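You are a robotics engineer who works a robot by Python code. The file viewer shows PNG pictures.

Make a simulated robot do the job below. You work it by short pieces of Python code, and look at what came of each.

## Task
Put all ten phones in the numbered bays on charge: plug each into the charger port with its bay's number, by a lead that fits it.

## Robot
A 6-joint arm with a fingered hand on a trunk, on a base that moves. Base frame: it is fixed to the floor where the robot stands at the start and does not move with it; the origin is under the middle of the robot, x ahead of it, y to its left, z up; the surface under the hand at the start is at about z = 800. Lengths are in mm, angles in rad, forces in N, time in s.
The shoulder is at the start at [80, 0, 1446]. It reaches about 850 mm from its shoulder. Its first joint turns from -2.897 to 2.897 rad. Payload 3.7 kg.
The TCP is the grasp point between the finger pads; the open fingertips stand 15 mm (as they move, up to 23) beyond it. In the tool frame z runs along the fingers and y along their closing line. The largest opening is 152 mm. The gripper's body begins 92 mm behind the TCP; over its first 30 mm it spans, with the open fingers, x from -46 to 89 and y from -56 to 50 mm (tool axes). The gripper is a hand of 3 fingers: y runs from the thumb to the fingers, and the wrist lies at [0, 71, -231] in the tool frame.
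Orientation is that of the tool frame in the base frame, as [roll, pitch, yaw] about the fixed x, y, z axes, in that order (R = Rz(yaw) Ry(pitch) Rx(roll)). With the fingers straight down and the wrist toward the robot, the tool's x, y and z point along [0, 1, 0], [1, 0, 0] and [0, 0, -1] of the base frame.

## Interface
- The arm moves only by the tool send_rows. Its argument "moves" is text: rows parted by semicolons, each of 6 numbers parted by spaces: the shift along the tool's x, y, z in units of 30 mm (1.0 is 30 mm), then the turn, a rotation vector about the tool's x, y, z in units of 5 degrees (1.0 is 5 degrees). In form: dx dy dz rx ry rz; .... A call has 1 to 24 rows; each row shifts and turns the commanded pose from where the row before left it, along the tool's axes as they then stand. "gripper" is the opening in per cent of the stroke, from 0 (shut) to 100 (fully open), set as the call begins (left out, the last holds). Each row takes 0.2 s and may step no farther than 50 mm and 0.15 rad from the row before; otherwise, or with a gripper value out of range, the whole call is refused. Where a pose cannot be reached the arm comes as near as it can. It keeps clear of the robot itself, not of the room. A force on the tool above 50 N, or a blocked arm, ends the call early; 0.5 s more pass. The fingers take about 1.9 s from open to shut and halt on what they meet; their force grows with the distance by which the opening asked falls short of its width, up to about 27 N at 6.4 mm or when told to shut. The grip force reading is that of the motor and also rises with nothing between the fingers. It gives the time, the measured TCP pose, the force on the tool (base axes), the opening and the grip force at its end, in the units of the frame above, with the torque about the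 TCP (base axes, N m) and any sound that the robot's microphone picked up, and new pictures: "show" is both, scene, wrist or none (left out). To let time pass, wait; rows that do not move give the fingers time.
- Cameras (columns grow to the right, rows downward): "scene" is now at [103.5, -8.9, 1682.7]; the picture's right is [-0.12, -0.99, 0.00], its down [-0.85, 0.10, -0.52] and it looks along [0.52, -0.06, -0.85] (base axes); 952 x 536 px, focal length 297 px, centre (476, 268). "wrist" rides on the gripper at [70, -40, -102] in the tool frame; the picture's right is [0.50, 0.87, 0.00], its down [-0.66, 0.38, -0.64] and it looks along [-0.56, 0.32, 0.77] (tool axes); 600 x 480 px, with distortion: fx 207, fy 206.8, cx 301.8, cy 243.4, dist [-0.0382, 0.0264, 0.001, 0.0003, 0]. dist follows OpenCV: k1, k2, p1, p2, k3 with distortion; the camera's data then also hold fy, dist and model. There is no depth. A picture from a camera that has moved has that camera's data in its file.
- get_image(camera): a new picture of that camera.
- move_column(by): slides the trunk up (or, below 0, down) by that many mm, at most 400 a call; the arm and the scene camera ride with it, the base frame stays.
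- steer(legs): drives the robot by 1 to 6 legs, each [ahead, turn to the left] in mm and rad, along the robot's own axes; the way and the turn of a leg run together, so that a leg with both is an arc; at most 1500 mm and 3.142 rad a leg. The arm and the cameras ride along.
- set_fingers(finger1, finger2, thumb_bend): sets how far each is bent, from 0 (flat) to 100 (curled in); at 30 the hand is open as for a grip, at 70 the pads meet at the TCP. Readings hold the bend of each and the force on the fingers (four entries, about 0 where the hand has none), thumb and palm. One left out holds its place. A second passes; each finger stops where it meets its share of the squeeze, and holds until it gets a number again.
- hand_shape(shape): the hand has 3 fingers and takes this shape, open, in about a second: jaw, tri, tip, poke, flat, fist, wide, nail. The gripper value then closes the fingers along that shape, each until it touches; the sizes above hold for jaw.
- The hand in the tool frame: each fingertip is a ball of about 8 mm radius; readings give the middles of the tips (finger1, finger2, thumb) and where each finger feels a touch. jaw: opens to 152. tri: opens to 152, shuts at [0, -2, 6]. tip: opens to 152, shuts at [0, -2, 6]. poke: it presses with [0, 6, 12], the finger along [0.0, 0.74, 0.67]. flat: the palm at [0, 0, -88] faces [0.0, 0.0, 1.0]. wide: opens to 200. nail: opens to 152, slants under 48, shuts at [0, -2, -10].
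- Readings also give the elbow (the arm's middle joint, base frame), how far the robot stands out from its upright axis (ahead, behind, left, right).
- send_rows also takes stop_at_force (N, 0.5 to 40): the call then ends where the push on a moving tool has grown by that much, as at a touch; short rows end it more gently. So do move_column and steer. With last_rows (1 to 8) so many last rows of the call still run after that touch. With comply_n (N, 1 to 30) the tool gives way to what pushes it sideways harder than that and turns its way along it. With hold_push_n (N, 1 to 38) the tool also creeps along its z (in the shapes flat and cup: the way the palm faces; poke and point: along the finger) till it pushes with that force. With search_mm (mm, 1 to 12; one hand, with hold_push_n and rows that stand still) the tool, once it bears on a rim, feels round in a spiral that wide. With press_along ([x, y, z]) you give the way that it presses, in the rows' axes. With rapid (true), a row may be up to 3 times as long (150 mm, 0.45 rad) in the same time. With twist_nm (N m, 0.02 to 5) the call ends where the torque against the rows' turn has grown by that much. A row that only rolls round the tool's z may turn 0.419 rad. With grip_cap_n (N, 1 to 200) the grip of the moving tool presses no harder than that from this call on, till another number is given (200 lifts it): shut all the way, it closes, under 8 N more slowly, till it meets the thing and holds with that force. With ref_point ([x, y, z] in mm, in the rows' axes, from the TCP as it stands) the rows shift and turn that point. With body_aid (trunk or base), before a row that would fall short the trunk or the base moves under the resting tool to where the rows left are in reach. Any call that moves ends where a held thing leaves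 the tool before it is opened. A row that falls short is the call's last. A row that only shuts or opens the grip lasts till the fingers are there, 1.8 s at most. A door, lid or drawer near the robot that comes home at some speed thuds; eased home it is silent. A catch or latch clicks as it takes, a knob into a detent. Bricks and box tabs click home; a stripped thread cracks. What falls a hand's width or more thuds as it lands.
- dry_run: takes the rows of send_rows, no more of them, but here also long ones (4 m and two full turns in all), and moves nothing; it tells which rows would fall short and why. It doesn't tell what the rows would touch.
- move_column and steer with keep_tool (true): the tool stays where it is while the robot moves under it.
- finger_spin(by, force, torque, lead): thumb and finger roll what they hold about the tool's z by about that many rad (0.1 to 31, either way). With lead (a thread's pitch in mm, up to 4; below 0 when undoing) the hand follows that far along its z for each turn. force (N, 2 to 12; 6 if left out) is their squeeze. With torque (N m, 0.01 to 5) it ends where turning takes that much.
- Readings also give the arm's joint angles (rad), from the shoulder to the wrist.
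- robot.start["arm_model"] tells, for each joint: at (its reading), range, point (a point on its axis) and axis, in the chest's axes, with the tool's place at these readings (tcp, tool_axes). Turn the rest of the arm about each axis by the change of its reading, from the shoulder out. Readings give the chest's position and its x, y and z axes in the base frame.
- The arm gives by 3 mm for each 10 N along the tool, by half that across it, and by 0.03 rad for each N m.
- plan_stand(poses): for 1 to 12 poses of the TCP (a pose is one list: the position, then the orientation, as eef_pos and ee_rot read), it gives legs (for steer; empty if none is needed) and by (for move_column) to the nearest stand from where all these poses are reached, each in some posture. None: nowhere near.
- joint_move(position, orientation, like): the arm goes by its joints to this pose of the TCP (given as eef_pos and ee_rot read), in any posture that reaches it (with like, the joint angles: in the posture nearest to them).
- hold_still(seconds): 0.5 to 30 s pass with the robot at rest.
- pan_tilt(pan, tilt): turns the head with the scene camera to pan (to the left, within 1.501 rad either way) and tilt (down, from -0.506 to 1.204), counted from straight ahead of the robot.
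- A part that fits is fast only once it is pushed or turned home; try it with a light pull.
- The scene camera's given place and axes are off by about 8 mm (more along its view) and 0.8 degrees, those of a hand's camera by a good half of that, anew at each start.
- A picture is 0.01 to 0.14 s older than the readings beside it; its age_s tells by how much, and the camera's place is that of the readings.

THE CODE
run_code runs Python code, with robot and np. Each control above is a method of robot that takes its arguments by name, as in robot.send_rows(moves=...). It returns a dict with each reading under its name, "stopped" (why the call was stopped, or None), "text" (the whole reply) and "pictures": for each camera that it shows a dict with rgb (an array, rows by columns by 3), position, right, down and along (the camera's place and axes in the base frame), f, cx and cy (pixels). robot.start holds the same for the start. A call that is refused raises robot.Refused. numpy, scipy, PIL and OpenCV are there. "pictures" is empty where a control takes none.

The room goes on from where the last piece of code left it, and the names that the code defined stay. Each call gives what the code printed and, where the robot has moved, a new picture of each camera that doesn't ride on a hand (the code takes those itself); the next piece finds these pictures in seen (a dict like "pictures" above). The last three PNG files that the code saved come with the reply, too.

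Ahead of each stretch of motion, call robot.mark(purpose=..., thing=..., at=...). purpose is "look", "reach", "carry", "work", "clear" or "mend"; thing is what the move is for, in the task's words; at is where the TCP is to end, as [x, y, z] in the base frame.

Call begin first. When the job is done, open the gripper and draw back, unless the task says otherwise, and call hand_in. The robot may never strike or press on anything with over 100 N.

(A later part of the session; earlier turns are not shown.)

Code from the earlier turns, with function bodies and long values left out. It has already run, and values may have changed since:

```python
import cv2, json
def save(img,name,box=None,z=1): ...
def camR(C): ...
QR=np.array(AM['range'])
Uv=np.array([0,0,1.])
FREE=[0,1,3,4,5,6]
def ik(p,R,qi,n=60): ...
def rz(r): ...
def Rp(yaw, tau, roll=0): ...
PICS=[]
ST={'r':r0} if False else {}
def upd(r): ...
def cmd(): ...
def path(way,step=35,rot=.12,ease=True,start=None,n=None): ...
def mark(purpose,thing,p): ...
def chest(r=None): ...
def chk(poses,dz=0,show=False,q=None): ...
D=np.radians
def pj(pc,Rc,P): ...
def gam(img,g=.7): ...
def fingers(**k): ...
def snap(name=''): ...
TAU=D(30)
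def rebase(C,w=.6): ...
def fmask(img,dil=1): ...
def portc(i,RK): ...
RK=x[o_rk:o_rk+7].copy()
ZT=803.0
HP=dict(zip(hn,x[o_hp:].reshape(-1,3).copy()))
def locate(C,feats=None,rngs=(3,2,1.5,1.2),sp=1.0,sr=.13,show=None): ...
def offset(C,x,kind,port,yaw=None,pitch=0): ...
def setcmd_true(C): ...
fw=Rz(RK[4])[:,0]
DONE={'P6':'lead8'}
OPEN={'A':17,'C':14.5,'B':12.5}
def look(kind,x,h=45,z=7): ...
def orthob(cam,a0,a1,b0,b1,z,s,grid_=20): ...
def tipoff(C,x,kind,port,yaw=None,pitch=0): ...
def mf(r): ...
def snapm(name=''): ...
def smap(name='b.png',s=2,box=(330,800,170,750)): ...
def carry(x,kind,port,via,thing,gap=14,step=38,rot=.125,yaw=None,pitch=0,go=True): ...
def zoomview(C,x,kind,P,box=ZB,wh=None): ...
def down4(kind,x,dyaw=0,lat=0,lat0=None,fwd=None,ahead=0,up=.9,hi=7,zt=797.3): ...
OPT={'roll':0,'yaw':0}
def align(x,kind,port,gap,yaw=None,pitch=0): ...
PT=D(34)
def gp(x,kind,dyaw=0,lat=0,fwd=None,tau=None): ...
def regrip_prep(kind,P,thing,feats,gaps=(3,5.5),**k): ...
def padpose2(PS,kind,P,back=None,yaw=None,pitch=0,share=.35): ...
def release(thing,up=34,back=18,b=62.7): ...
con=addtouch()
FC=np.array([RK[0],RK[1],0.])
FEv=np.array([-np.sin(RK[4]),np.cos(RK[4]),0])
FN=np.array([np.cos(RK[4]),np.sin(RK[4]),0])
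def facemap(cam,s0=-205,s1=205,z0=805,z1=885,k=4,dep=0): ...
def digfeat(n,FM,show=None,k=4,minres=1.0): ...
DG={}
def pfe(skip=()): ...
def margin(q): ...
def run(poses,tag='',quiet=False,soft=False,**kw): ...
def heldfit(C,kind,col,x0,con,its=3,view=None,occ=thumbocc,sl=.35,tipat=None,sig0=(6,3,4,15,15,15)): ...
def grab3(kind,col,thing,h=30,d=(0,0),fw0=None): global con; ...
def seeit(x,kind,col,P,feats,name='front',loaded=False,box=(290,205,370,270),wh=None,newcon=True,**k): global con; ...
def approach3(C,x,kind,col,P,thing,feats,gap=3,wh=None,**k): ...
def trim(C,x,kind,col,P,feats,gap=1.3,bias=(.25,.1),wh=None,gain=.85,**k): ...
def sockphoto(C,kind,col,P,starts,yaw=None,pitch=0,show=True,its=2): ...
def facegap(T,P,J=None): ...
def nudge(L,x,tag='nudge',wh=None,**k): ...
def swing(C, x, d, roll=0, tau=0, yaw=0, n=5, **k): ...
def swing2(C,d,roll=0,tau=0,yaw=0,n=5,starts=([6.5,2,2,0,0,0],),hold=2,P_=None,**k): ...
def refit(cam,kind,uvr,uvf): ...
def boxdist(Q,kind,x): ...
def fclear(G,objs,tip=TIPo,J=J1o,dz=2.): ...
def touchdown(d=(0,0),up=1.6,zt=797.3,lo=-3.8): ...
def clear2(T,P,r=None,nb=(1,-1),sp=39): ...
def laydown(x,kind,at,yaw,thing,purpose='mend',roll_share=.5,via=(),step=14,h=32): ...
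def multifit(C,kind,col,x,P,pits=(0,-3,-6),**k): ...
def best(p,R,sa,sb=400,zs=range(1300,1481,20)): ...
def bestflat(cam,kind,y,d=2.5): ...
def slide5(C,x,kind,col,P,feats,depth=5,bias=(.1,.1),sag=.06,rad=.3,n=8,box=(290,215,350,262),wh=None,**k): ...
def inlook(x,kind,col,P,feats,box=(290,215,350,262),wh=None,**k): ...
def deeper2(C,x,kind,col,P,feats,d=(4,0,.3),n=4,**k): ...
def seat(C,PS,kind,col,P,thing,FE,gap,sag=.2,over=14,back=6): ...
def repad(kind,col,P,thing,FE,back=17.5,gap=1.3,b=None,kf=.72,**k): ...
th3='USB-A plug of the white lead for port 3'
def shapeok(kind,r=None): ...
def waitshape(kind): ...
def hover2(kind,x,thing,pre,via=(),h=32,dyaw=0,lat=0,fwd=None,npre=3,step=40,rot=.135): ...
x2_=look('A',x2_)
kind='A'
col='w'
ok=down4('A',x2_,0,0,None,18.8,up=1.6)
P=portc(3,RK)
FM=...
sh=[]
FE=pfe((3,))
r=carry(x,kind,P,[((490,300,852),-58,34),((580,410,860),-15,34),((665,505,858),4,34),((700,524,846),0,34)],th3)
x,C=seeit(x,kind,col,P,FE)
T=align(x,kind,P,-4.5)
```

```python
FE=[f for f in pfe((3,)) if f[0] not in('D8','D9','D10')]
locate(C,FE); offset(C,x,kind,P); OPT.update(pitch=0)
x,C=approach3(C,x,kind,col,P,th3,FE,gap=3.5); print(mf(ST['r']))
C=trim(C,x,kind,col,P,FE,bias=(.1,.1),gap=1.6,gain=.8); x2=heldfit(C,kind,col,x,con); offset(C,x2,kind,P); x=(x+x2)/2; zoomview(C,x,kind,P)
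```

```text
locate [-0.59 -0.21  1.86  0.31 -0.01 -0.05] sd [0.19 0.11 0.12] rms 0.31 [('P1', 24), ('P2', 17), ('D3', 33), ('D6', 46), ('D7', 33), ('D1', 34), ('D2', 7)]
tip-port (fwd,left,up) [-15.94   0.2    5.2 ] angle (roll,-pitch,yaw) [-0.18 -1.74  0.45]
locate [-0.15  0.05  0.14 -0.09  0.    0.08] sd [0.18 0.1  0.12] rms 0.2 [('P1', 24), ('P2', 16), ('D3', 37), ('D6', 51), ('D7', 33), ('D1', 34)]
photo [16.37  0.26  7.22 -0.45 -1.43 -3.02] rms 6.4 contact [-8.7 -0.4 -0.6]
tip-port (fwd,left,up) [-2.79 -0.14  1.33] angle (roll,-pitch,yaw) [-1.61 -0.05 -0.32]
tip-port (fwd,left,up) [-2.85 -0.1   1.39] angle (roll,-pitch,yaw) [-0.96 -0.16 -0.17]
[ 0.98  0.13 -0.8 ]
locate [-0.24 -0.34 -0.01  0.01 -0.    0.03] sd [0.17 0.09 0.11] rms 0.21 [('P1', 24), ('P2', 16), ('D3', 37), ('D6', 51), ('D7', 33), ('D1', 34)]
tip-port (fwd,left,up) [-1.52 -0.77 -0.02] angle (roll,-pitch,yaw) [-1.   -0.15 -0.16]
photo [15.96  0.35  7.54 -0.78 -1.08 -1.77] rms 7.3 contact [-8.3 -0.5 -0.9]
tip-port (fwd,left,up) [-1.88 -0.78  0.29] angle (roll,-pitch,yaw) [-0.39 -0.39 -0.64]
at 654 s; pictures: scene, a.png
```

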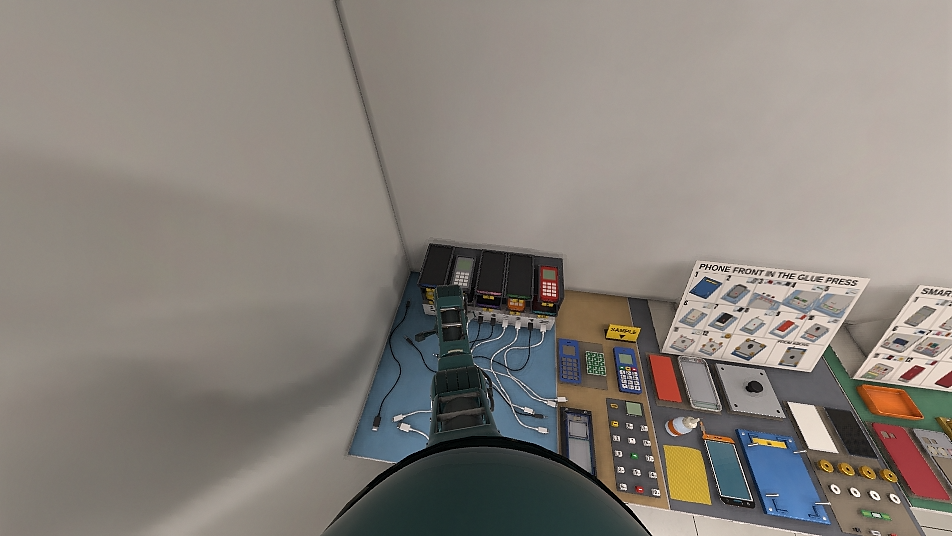

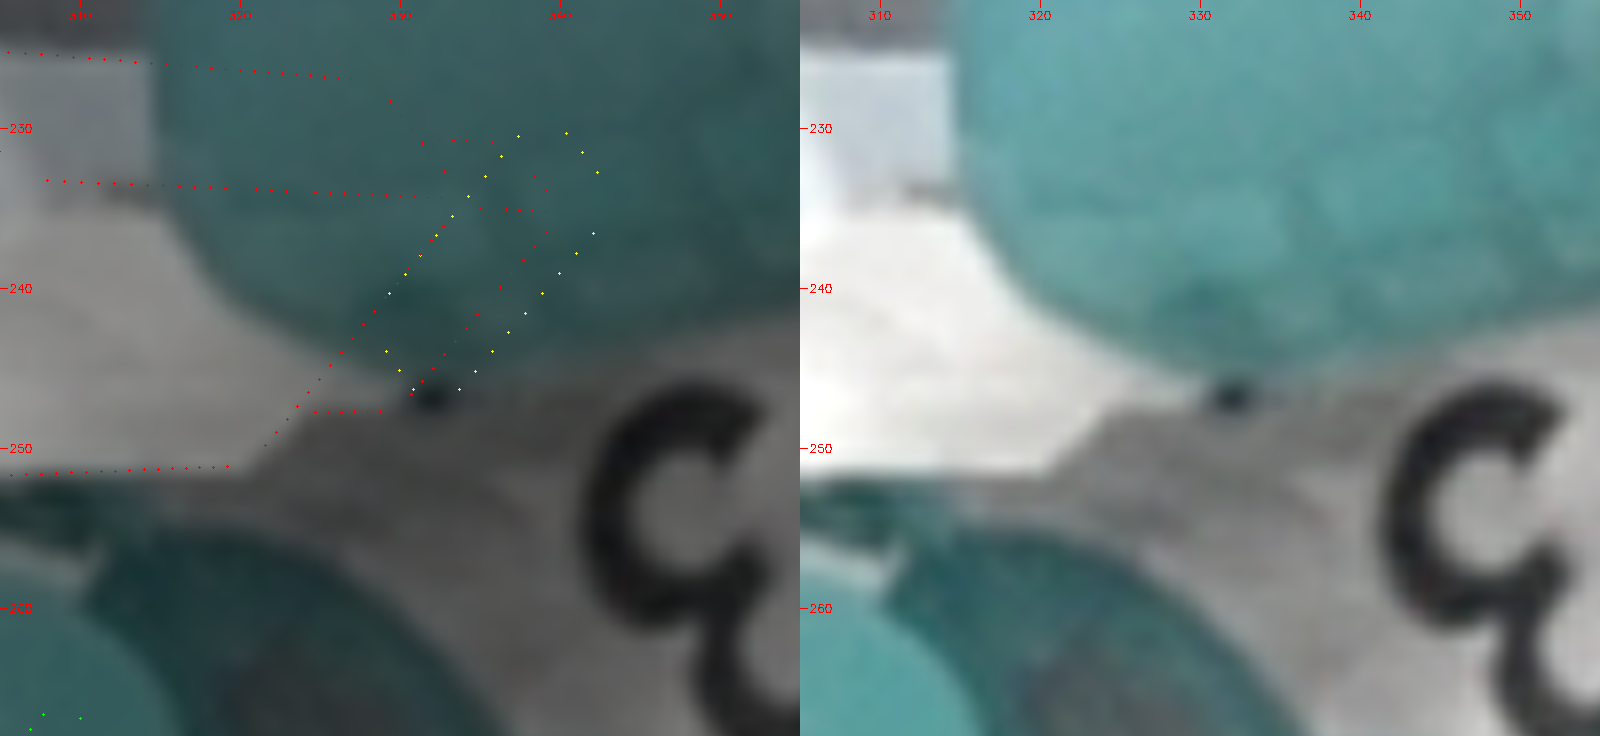

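```python
def settle(C,x,kind,col,P,FE,bias=(.1,.1),tol=.45,gap=1.3,n=2,**k):
    for i in range(n):
        o=tipoff(C,x,kind,P,**k)
        if np.hypot(o[1]-bias[0],o[2]-bias[1])<tol: break
        C=trim(C,x,kind,col,P,FE,bias=bias,gap=gap,gain=.85,**k)
    o=tipoff(C,x,kind,P,**k); return C,np.hypot(o[1]-bias[0],o[2]-bias[1])<tol+.15
C,ok=settle(C,x,kind,col,P,FE)
if ok: x3,C=slide5(C,x,kind,col,P,FE)
```

```text
locate [-0.17 -0.33 -0.28  0.04 -0.    0.01] sd [0.17 0.09 0.11] rms 0.22 [('P1', 24), ('P2', 16), ('D3', 37), ('D6', 51), ('D7', 33), ('D1', 34)]
tip-port (fwd,left,up) [-0.94 -0.06  0.18] angle (roll,-pitch,yaw) [-0.71 -0.33 -0.44]
slide t 657.0 stop None p [728.9  524.96 828.  ] err [-0.46 -0.41 -0.58] rerr [-0.09  0.12 -0.  ] F [-2.99 -1.74  0.3 ] ff [14.1, 15.4, 0.0, 0.0, 0.0, 0.0] zc 1443.2
F [-2.99 -1.74  0.3 ] T [ 0.   -0.08  0.01] acts at y,z [ 3. 26.]
None [array([7.4, 8.1, 6.9]), array([ 7.8, -7.4,  6.7])]
locate [-0.32  0.04 -0.13  0.06  0.    0.03] sd [0.16 0.09 0.11] rms 0.2 [('P1', 24), ('P2', 16), ('D3', 32), ('D5', 19), ('D6', 50), ('D7', 33), ('D1', 34)]
held [15.49  0.02  7.51 -0.99  1.33 -1.91  1.03] rms 0.54 n 80 sd [0.57 0.36 0.35 0.6  0.55 1.17] contact in plug [-7.9 -0.1 -0.5]
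tip-port (fwd,left,up) [ 3.02 -0.08 -0.21] angle (roll,-pitch,yaw) [-0.63 -2.78 -1.02]
photo [14.21  0.16  7.7  -1.03  1.55 -3.91] rms 7.7 contact [-6.6 -0.2 -0.7]
tip-port (fwd,left,up) [ 1.74  0.05 -0.01] angle (roll,-pitch,yaw) [-2.63 -2.98 -1.11]
at 657 s; pictures: scene, a.png
```

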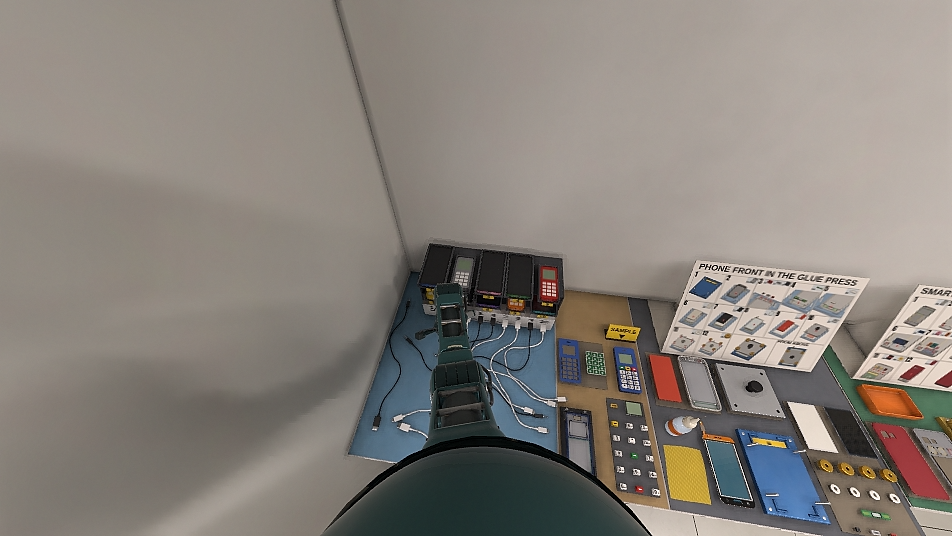

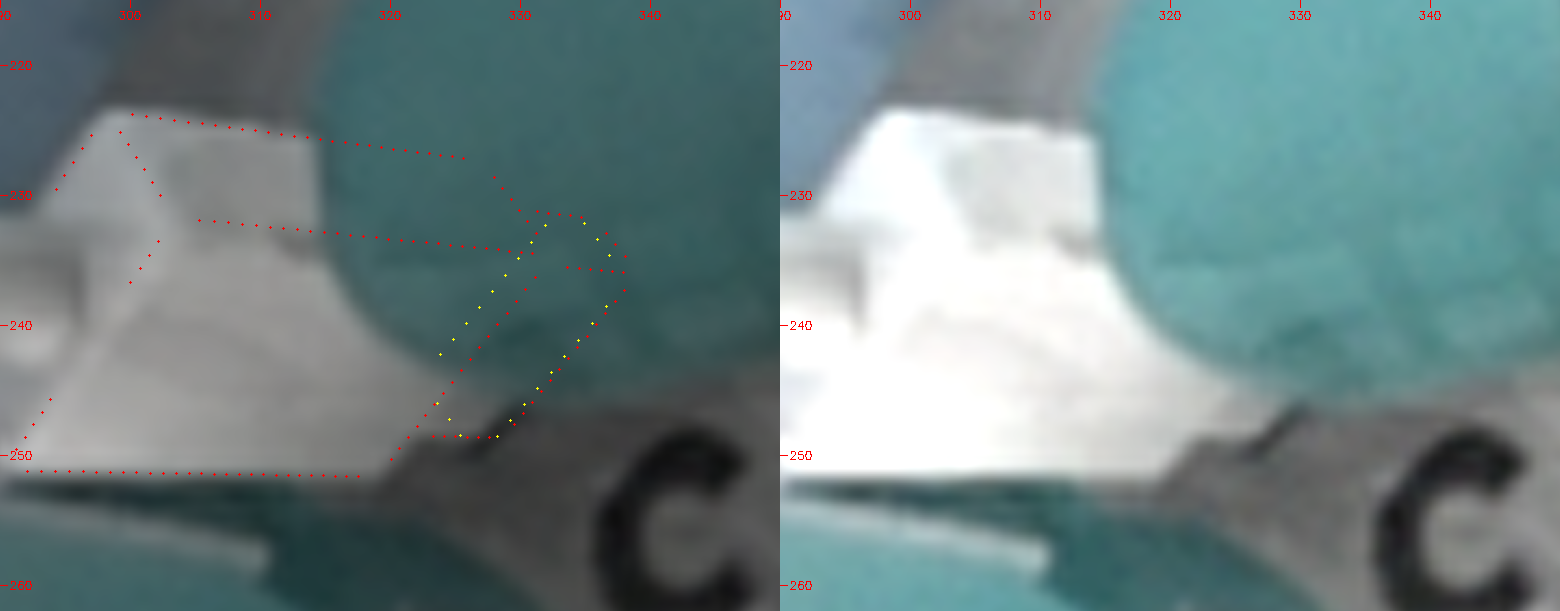

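```python
print(facegap(C['T'],P))
x3,C=deeper2(C,x3,kind,col,P,FE,(3.6,-.6,.9)); print(facegap(C['T'],P))
```

```text
[[np.float64(4.1), np.float64(9.0)], [np.float64(4.1), np.float64(8.9)]]
deeper t 658.4 stop None p [730.88 524.57 829.  ] err [-0.75 -0.38  0.57] rerr [-0.08  0.28  0.17] F [-6.09 -0.85  1.  ] ff [14.4, 15.2, 0.0, 0.0, 0.0, 0.0] zc 1442.0
F [-5.91 -1.08  0.39] T [-0.01 -0.01 -0.03] acts at y,z [-5.  1.]
None [array([5.5, 8.3, 7.5]), array([ 6.7, -8. ,  7.1])]
locate [-0.3   0.46  0.61  0.09 -0.01 -0.01] sd [0.15 0.09 0.11] rms 0.21 [('P1', 24), ('P2', 21), ('D3', 29), ('D5', 31), ('D6', 51), ('D7', 33), ('D1', 34), ('D2', 6)]
held [13.79 -0.4   6.46 -0.54 -2.43 -2.87  1.02] rms 0.43 n 78 sd [0.58 0.37 0.36 0.74 0.59 1.01] contact in plug [-7.7 -0.1  0.5]
tip-port (fwd,left,up) [ 3.69 -0.5  -0.06] angle (roll,-pitch,yaw) [-1.57  1.21 -0.34]
photo [11.95  0.39  6.95 -0.22 -3.32 -2.71] rms 8.0 contact [-5.9 -0.8  0. ]
tip-port (fwd,left,up) [1.83 0.33 0.27] angle (roll,-pitch,yaw) [-1.42  2.08  0.01]
[[np.float64(1.8), np.float64(6.5)], [np.float64(1.6), np.float64(6.2)]]
at 658 s; pictures: scene, a.png
```

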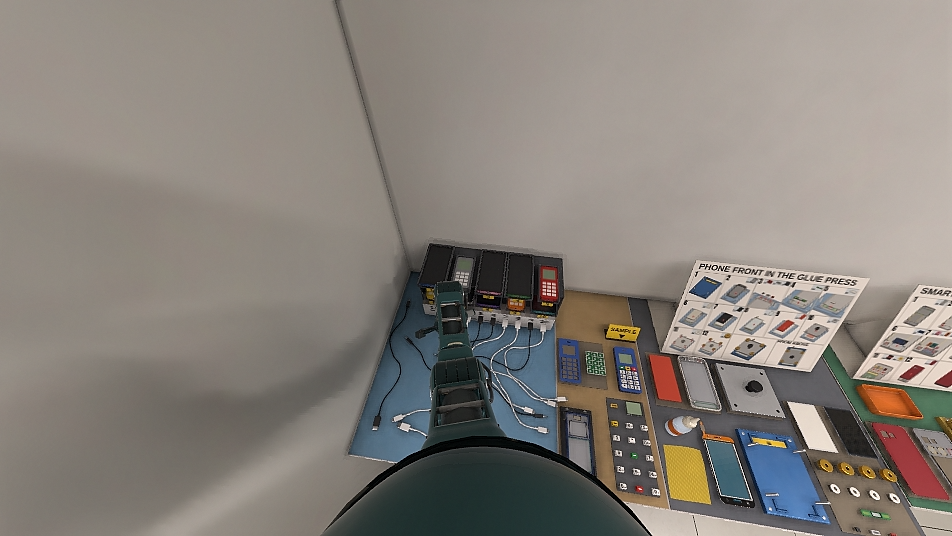

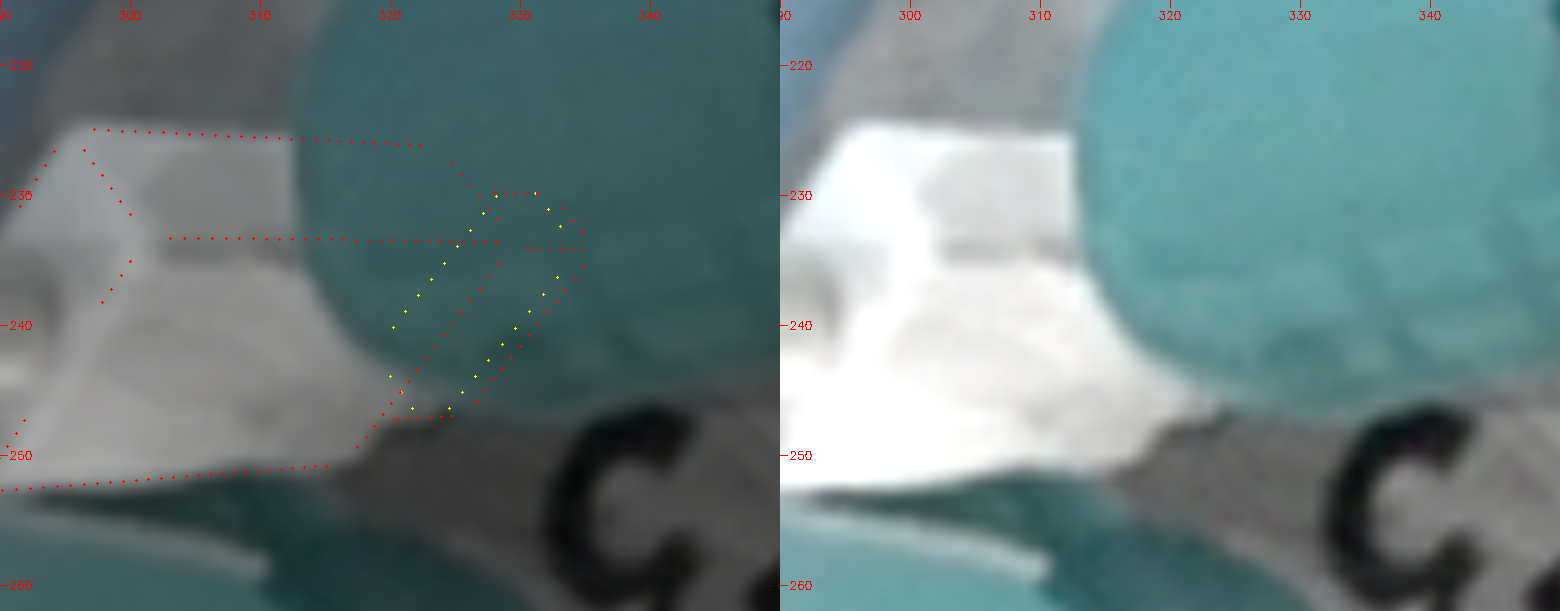

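```python
setcmd_true(C); C,y,PS=regrip_prep(kind,P,th3,FE,gaps=(4,6)); y,PS=sockphoto(C,kind,col,P,[y,[6,-3,5,0,0,0]])
```

```text
let go t 660.4 stop None p [717.18 525.16 857.  ] err [ 2.28  0.01 -0.93] rerr [-0.02 -0.07 -0.06] F [-0.07 -0.58 -0.1 ] ff [0.0, 0.1, 0.0, 0.0, 0.0, 0.0] zc 1443.1
fingers None [67.0, 67.0, 99.0] [(17.9, 2.7), (18.3, 1.9), (-28.1, -36.9)] [0.0, 0.0, 0.0, 0.0, 0.1, 0.0]
[62.0, 62.0, 100.0] [(23.4, 5.4), (23.8, 5.1), (-29.2, -39.7)]
locate [ 0.09  0.15 -0.2   0.09 -0.    0.02] sd [0.17 0.1  0.15] rms 0.25 [('P1', 24), ('P2', 24), ('D3', 32), ('D6', 50), ('D7', 33), ('D1', 34), ('D2', 35)]
[(np.float64(97.4), [5.0, 3.5, 1.0, 0.1, 0.1, 0.5]), (np.float64(97.3), [5.2, 2.9, 0.3, 0.1, 0.1, 0.7]), (np.float64(97.2), [5.1, 2.9, 0.4, 0.0, 0.1, 0.7])]
photo: gap,yaw,pitch,dy,dz,roll [(4.8, [6.6, 1.0, -2.1, 0.2, 0.2, -0.6]), (8.3, [10.1, -5.2, -1.8, 0.1, -0.0, -8.3])]
at 662 s; pictures: scene, a.png
```

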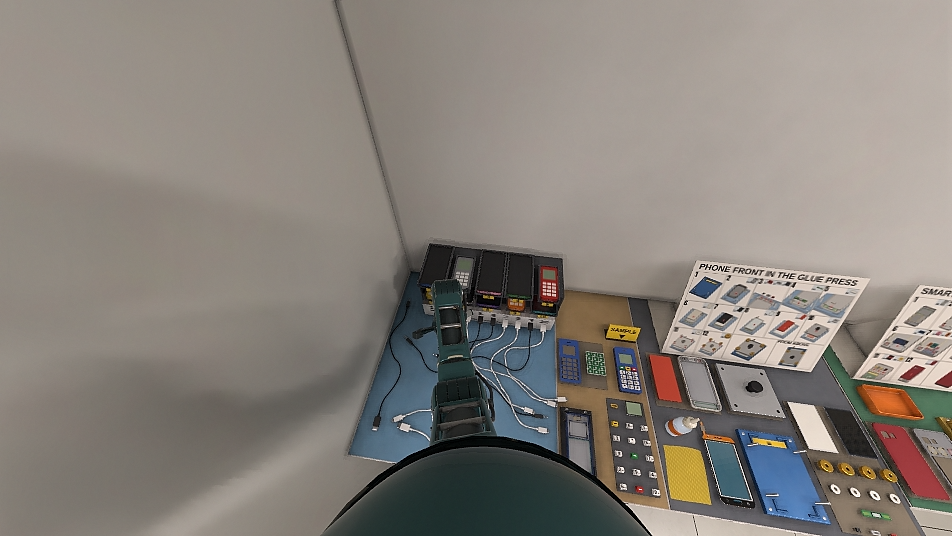

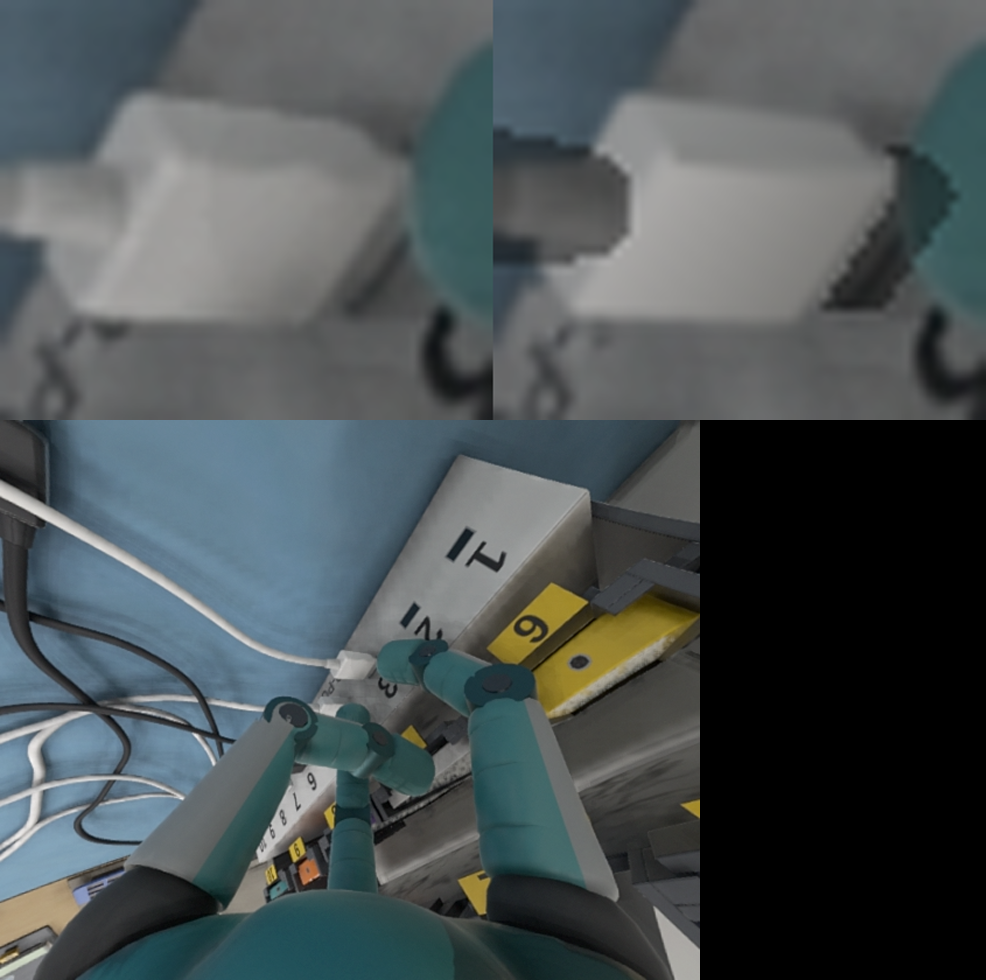

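```python
padpose2.__defaults__=(17,None,0,.5)
C,o,ok=seat(C,PS,kind,col,P,th3,FE,6.2,sag=.17); print(ok)
```

```text
to pads t 663.3 stop None p [714.22 526.07 837.5 ] err [-0.32  0.66 -0.36] rerr [0.12 0.06 0.16] F [-0.31 -0.4   0.5 ] ff [0.0, 0.0, 0.0, 0.1, 0.0, 0.1] zc 1443.1
locate [-0.09  0.36  0.    0.04 -0.    0.04] sd [0.18 0.1  0.13] rms 0.22 [('P1', 24), ('P2', 14), ('D3', 37), ('D6', 50), ('D7', 33), ('D1', 34)]
landing [-0.13  0.58 -0.02] [0.0, 0.0]
fingers None [65.0, 64.0, 100.0] [(16.0, 9.8), (16.7, 10.3), (-29.2, -39.7)] [6.9, 7.2, 0.1, 0.0, 0.0, 0.1]
[array([12.1,  8.4, -4.4]), array([12.2, -8.1, -4.9])] [-0.25 -0.12  0.  ]
locate [-0.22  0.3   0.13  0.03 -0.    0.05] sd [0.18 0.09 0.12] rms 0.23 [('P1', 24), ('P2', 24), ('D3', 36), ('D6', 51), ('D7', 33), ('D1', 34), ('D2', 41)]
grip [-22.96   0.44  -2.45]
photo: gap,yaw,pitch,dy,dz,roll [(6.6, [5.3, 2.3, 8.6, 0.3, -0.1, 2.1])]
{'heard': 'snap'}
push t 666.2 stop None p [723.02 524.7  841.9 ] err [-10.3   -0.44  -1.37] rerr [-0.05  0.96  0.16] F [-16.27   2.34   0.5 ] ff [14.6, 12.8, 0.0, 0.0, 0.0, 0.0] zc 1442.2
heard snap [-16.27   2.34   0.5 ] [array([10.1,  8.4, -4.7]), array([11.8, -8. , -5. ])]
locate [-0.32 -0.36 -0.35 -0.02  0.    0.09] sd [0.16 0.09 0.12] rms 0.23 [('P1', 24), ('P2', 24), ('D3', 37), ('D5', 25), ('D6', 50), ('D7', 33), ('D1', 34), ('D2', 44)]
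[-15.27  -0.14   0.16]
photo: gap,yaw,pitch,dy,dz,roll [(8.1, [0.2, 2.0, -0.3, 0.1, 0.1, 3.0]), (8.5, [-0.2, 2.7, 0.4, -0.0, -0.1, 3.5])]
pull t 667.2 stop None p [720.28 524.92 841.  ] err [ 5.16 -1.56 -0.08] rerr [ 0.06 -0.31 -0.13] F [ 4.52  0.29 -1.2 ] ff [6.2, 6.0, 0.0, 0.0, 0.1, 0.0] zc 1441.9
pull force [ 3.95  0.71 -0.97] None
True
at 667 s; pictures: scene, a.png
```

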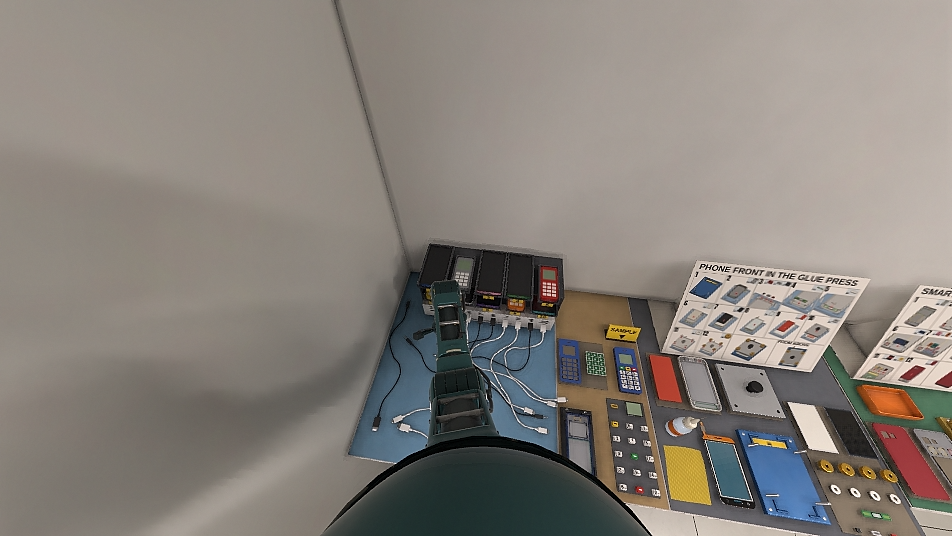

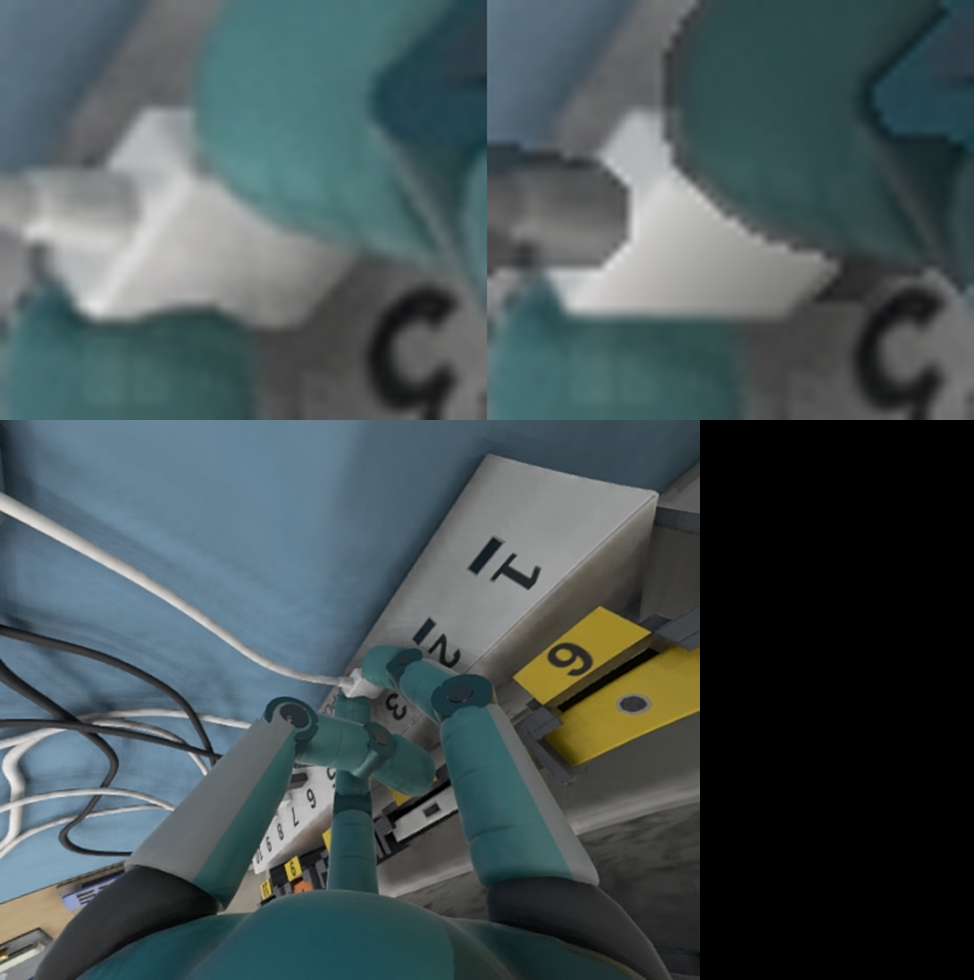

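```python
pre=release(th3); DONE['P3']='lead2'
C=snapm('rel'); locate(C,FE); setcmd_true(C); p,R=cmd(); pre=[(p-fw*3+Uv*12,R),(p-fw*18+Uv*34,R)]
S=smap(box=(330,830,400,760),s=2.4)
c=[c for c in PICS if c['name']=='hover' and abs(c['r']['t']-594)<1][-1]; save(orthob(c['cam'],370,560,560,750,ZT+5,5),'a.png')
a10=refit(c['cam'],'A',((1302-720)/1.5,200/1.5),((1330-720)/1.5,145/1.5))
```

```text
fingers None [62.0, 62.0, 100.0] [(23.2, 7.9), (23.4, 7.2), (-29.2, -39.7)] [0.0, 0.0, 0.0, 0.0, 0.1, 0.0]
locate [ 0.07 -0.58  0.24  0.06 -0.    0.01] sd [0.17 0.1  0.13] rms 0.24 [('P1', 24), ('P2', 19), ('D3', 37), ('D6', 51), ('D7', 33), ('D1', 34), ('D2', 16)]
A [408.3 679.9] -177.0 (0.73, 151, 170)
at 668 s; pictures: scene, b.png, a.png
```

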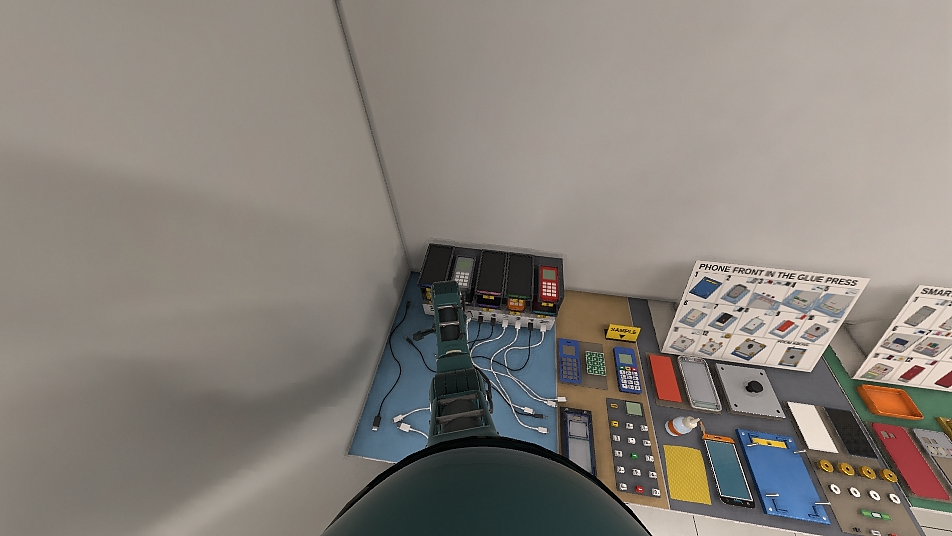

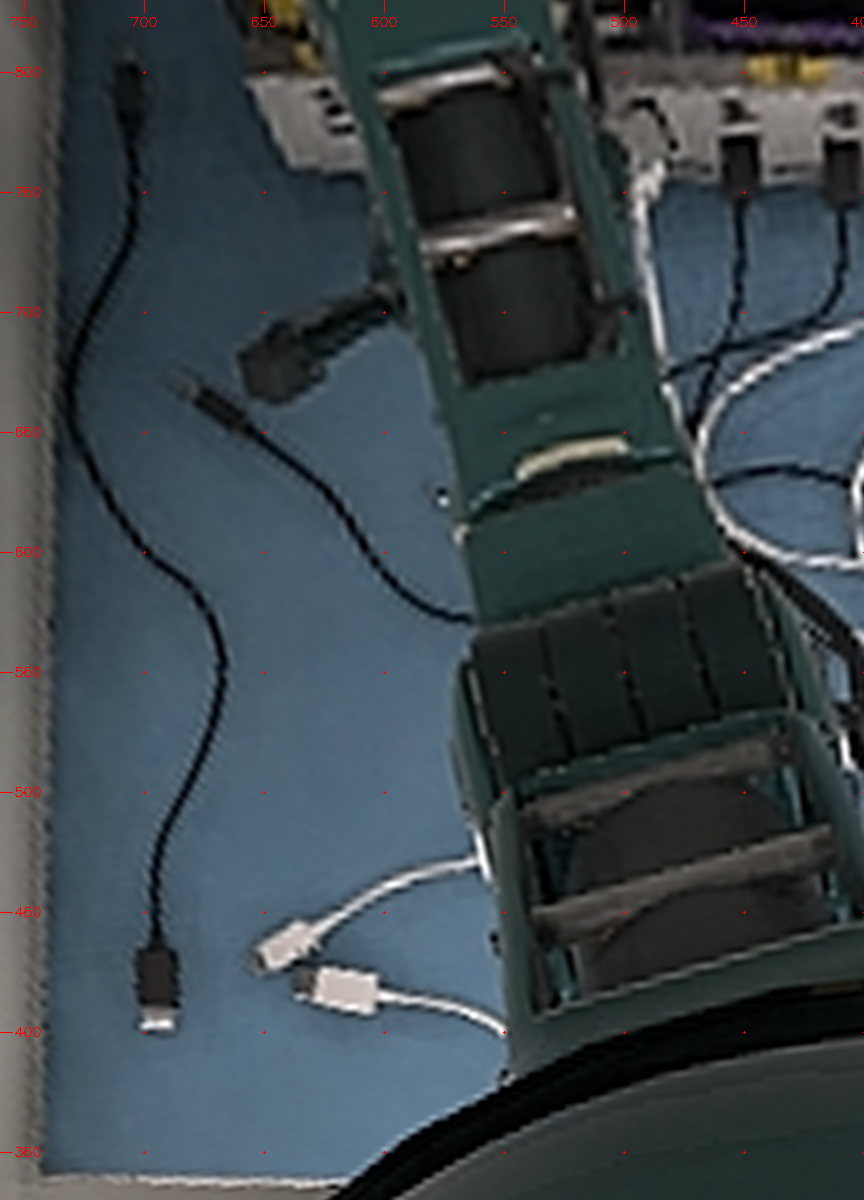

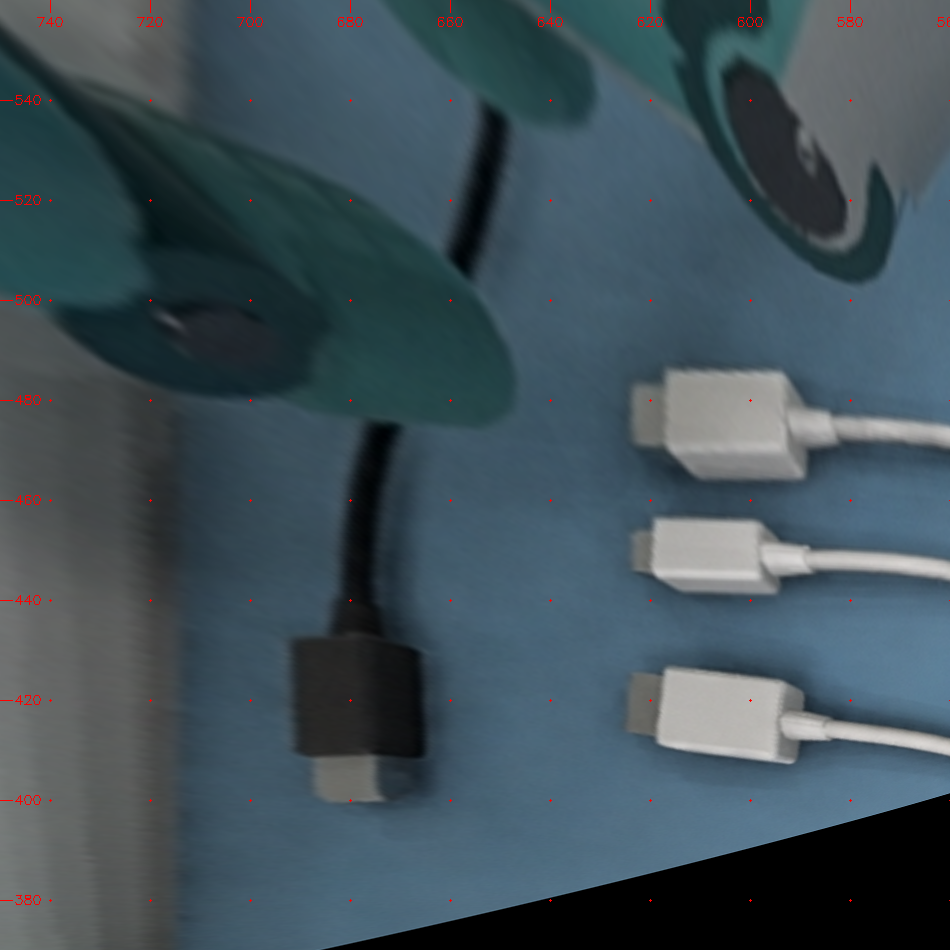

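```python
print(QR.round(2),FREE,np.array(ST['r']['joint angles']))
q0=np.array(ST['r']['joint angles'])
for pos in [(420,590,800),(480,560,800),(560,600,800)]:
    for sg in (1,-1):
        ps=path([(np.array(pos,float)+[0,0,40],Rp(0,PT))]+[(np.array(pos,float),Rp(D(sg*y),PT)) for y in range(15,226,15)],step=60,rot=.27,ease=False)
        pc,Rc=chest(); q=q0.copy(); out=[]
        for p,R in ps:
            q,e=ik(Rc.T@(p-pc),Rc.T@R,q); yw=np.degrees(np.arctan2(-R[0,0],R[1,0])); out.append((int(round(yw)),round(float(margin(q)),2) if e<2e-3 else -1))
        print(pos,sg,out[-16:])
```

```text
[[-2.86  2.86]
 [-1.15  2.16]
 [ 0.    0.  ]
 [ 0.03  2.57]
 [-2.86  2.86]
 [-2.01  0.96]
 [-3.    3.  ]] [0, 1, 3, 4, 5, 6] [-0.28  0.44  0.    0.99  0.05 -1.59  0.3 ]
(420, 590, 800) 1 [(0, 0.22), (13, 0.33), (28, 0.33), (43, 0.32), (58, 0.32), (73, 0.34), (89, 0.36), (104, 0.4), (119, 0.45), (134, 0.5), (149, 0.56), (164, 0.61), (180, 0.66), (-165, 0.7), (-150, 0.59), (-135, 0.38)]
(420, 590, 800) -1 [(0, 0.22), (-13, 0.39), (-28, 0.47), (-43, 0.52), (-58, 0.44), (-73, 0.22), (-89, -1), (-104, -1), (-119, -1), (-134, -1), (-149, -1), (-164, -1), (-180, -1), (165, -1), (150, -1), (135, -1)]
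(480, 560, 800) 1 [(0, 0.25), (14, 0.37), (29, 0.37), (44, 0.38), (59, 0.39), (74, 0.42), (89, 0.47), (104, 0.52), (119, 0.58), (134, 0.64), (150, 0.7), (165, 0.75), (180, 0.8), (-165, 0.62), (-150, 0.41), (-135, 0.19)]
(480, 560, 800) -1 [(0, 0.25), (-14, 0.43), (-29, 0.5), (-44, 0.55), (-59, 0.61), (-74, 0.42), (-89, 0.2), (-104, -1), (-119, -1), (-134, -1), (-150, -1), (-165, -1), (-180, -1), (165, -1), (150, -1), (135, -1)]
(560, 600, 800) 1 [(0, 0.5), (15, 0.65), (30, 0.63), (45, 0.64), (60, 0.67), (75, 0.71), (90, 0.78), (105, 0.86), (120, 0.96), (135, 1.06), (150, 0.97), (165, 0.86), (-180, 0.75), (-165, 0.61), (-150, 0.38), (-135, 0.15)]
(560, 600, 800) -1 [(0, 0.5), (-15, 0.74), (-30, 0.81), (-45, 0.9), (-60, 0.74), (-75, 0.5), (-90, 0.27), (-105, 0.04), (-120, -1), (-135, -1), (-150, -1), (-165, -1), (180, -1), (165, -1), (150, -1), (135, -1)]
at 668 s; pictures: none, as the robot has not moved
```

```python
print(FC,FN,FEv,{k:np.round(v,1).tolist() for k,v in HP.items()})
LOC=[i for i,c in enumerate(PICS) if 'T' in c and 'cam' in c and c['name'] not in ('hover',)]
print(len(LOC))
def patch(cam,c,hw=45,hz=(22,16),k=8,n=FN,e=FEv,up=Uv):
    ss=np.arange(hw,-hw,-1/k); zz=np.arange(hz[1],-hz[0],-1/k); Sg,Zg=np.meshgrid(ss,zz)
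    X=(np.array(c,float)+Sg[...,None]*e+Zg[...,None]*up).reshape(-1,3); q=(X-cam['position'])@camR(cam); ok=(q[:,2]>15)&((q[:,0]**2+q[:,1]**2)<(1.9*q[:,2])**2)
    uv=pj(cam['position'],camR(cam),X); uv[~ok]=-100; mp=uv.reshape(*Sg.shape,2).astype(np.float32)
    if 'fm' not in cam: cam['fm']=cv2.dilate(fmask(cam['rgb']).astype(np.uint8),np.ones((5,5),np.uint8))
    return cv2.remap(cam['rgb'],mp[...,0],mp[...,1],cv2.INTER_CUBIC),cv2.remap(cam['fm'],mp[...,0],mp[...,1],cv2.INTER_NEAREST,borderValue=1)==0
def resol(cam,c):
    q=(np.array(c,float)-cam['position'])@camR(cam)
    if q[2]<15 or np.hypot(*q[:2])>1.85*q[2]: return 0
    u=pj(cam['position'],camR(cam),np.array([c,c+FEv,c+Uv],float)); 
    if not(8<u[0,0]<592 and 8<u[0,1]<472): return 0
    if 'fm' not in cam: cam['fm']=cv2.dilate(fmask(cam['rgb']).astype(np.uint8),np.ones((5,5),np.uint8))
    if cam['fm'][int(u[0,1])-4:int(u[0,1])+5,int(u[0,0])-4:int(u[0,0])+5].any(): return 0
    return np.linalg.svd((u[1:]-u[0]))[1].min()
def views(c,n=6,sep=14,ids=None):
    sc=sorted([(resol(PICS[i]['cam'],np.array(c,float)),i) for i in (ids or LOC)],reverse=True); out=[]
    for s,i in sc:
        if s>.3 and all(np.linalg.norm(PICS[i]['cam']['position']-PICS[j]['cam']['position'])>sep for _,j in out): out.append((s,i))
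    return out[:n]
rows=[]
for n in (6,7,8,9,10):
    v=views(HP['H%d'%n],4); print(n,[(round(s,2),i,PICS[i]['cam']['position'].round().tolist()) for s,i in v]); t=[]
    for s,i in v:
        im=gam(patch(PICS[i]['cam'],HP['H%d'%n],k=4.4)[0],.75); h,w=im.shape[:2]; cv2.drawMarker(im,(w//2,int(16*4.4)),(255,0,0),0,6); t.append(im)
    rows.append(np.hstack(t+[t[0]*0]*(4-len(t))))
save(np.vstack(rows),'a.png')
```

```text
[748.13 427.76   0.  ] [ 1.   -0.01  0.  ] [0.01 1.   0.  ] {'H1': [747.0, 591.1, 976.4], 'H2': [748.5, 509.9, 979.5], 'H3': [746.0, 428.2, 976.4], 'H4': [745.6, 346.1, 976.6], 'H5': [746.9, 263.8, 979.8], 'H6': [748.3, 591.2, 909.7], 'H7': [748.1, 509.7, 906.9], 'H8': [747.9, 427.2, 906.7], 'H9': [746.0, 346.1, 909.7], 'H10': [743.4, 265.0, 907.9], 'L1': [743.0, 591.3, 960.6], 'L2': [742.8, 509.2, 960.5], 'L3': [742.6, 428.5, 960.4], 'L4': [742.5, 346.4, 960.6], 'L6': [745.4, 591.4, 890.5], 'L7': [745.2, 509.7, 890.2], 'L8': [743.5, 428.1, 890.6], 'L9': [744.4, 346.1, 890.2], 'L10': [744.2, 263.6, 889.8]}
183
6 [(np.float64(3.52), 280, [648.0, 590.0, 898.0]), (np.float64(3.01), 284, [643.0, 591.0, 912.0]), (np.float64(2.63), 275, [623.0, 589.0, 899.0]), (np.float64(2.45), 281, [634.0, 590.0, 926.0])]
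7 [(np.float64(3.11), 247, [643.0, 508.0, 897.0]), (np.float64(2.92), 251, [645.0, 513.0, 911.0]), (np.float64(2.44), 242, [619.0, 508.0, 896.0]), (np.float64(2.25), 248, [630.0, 509.0, 925.0])]
8 [(np.float64(3.45), 87, [657.0, 447.0, 901.0]), (np.float64(2.98), 123, [645.0, 437.0, 893.0]), (np.float64(2.93), 190, [639.0, 417.0, 895.0]), (np.float64(2.87), 89, [648.0, 450.0, 882.0])]
9 [(np.float64(3.47), 144, [640.0, 350.0, 886.0]), (np.float64(2.96), 183, [644.0, 364.0, 894.0]), (np.float64(2.9), 143, [640.0, 344.0, 909.0]), (np.float64(2.79), 187, [644.0, 357.0, 913.0])]
10 [(np.float64(0.59), 94, [638.0, 446.0, 870.0]), (np.float64(0.47), 244, [636.0, 509.0, 895.0]), (np.float64(0.46), 20, [629.0, 490.0, 890.0]), (np.float64(0.43), 21, [645.0, 490.0, 892.0])]
at 668 s; pictures: a.png
```

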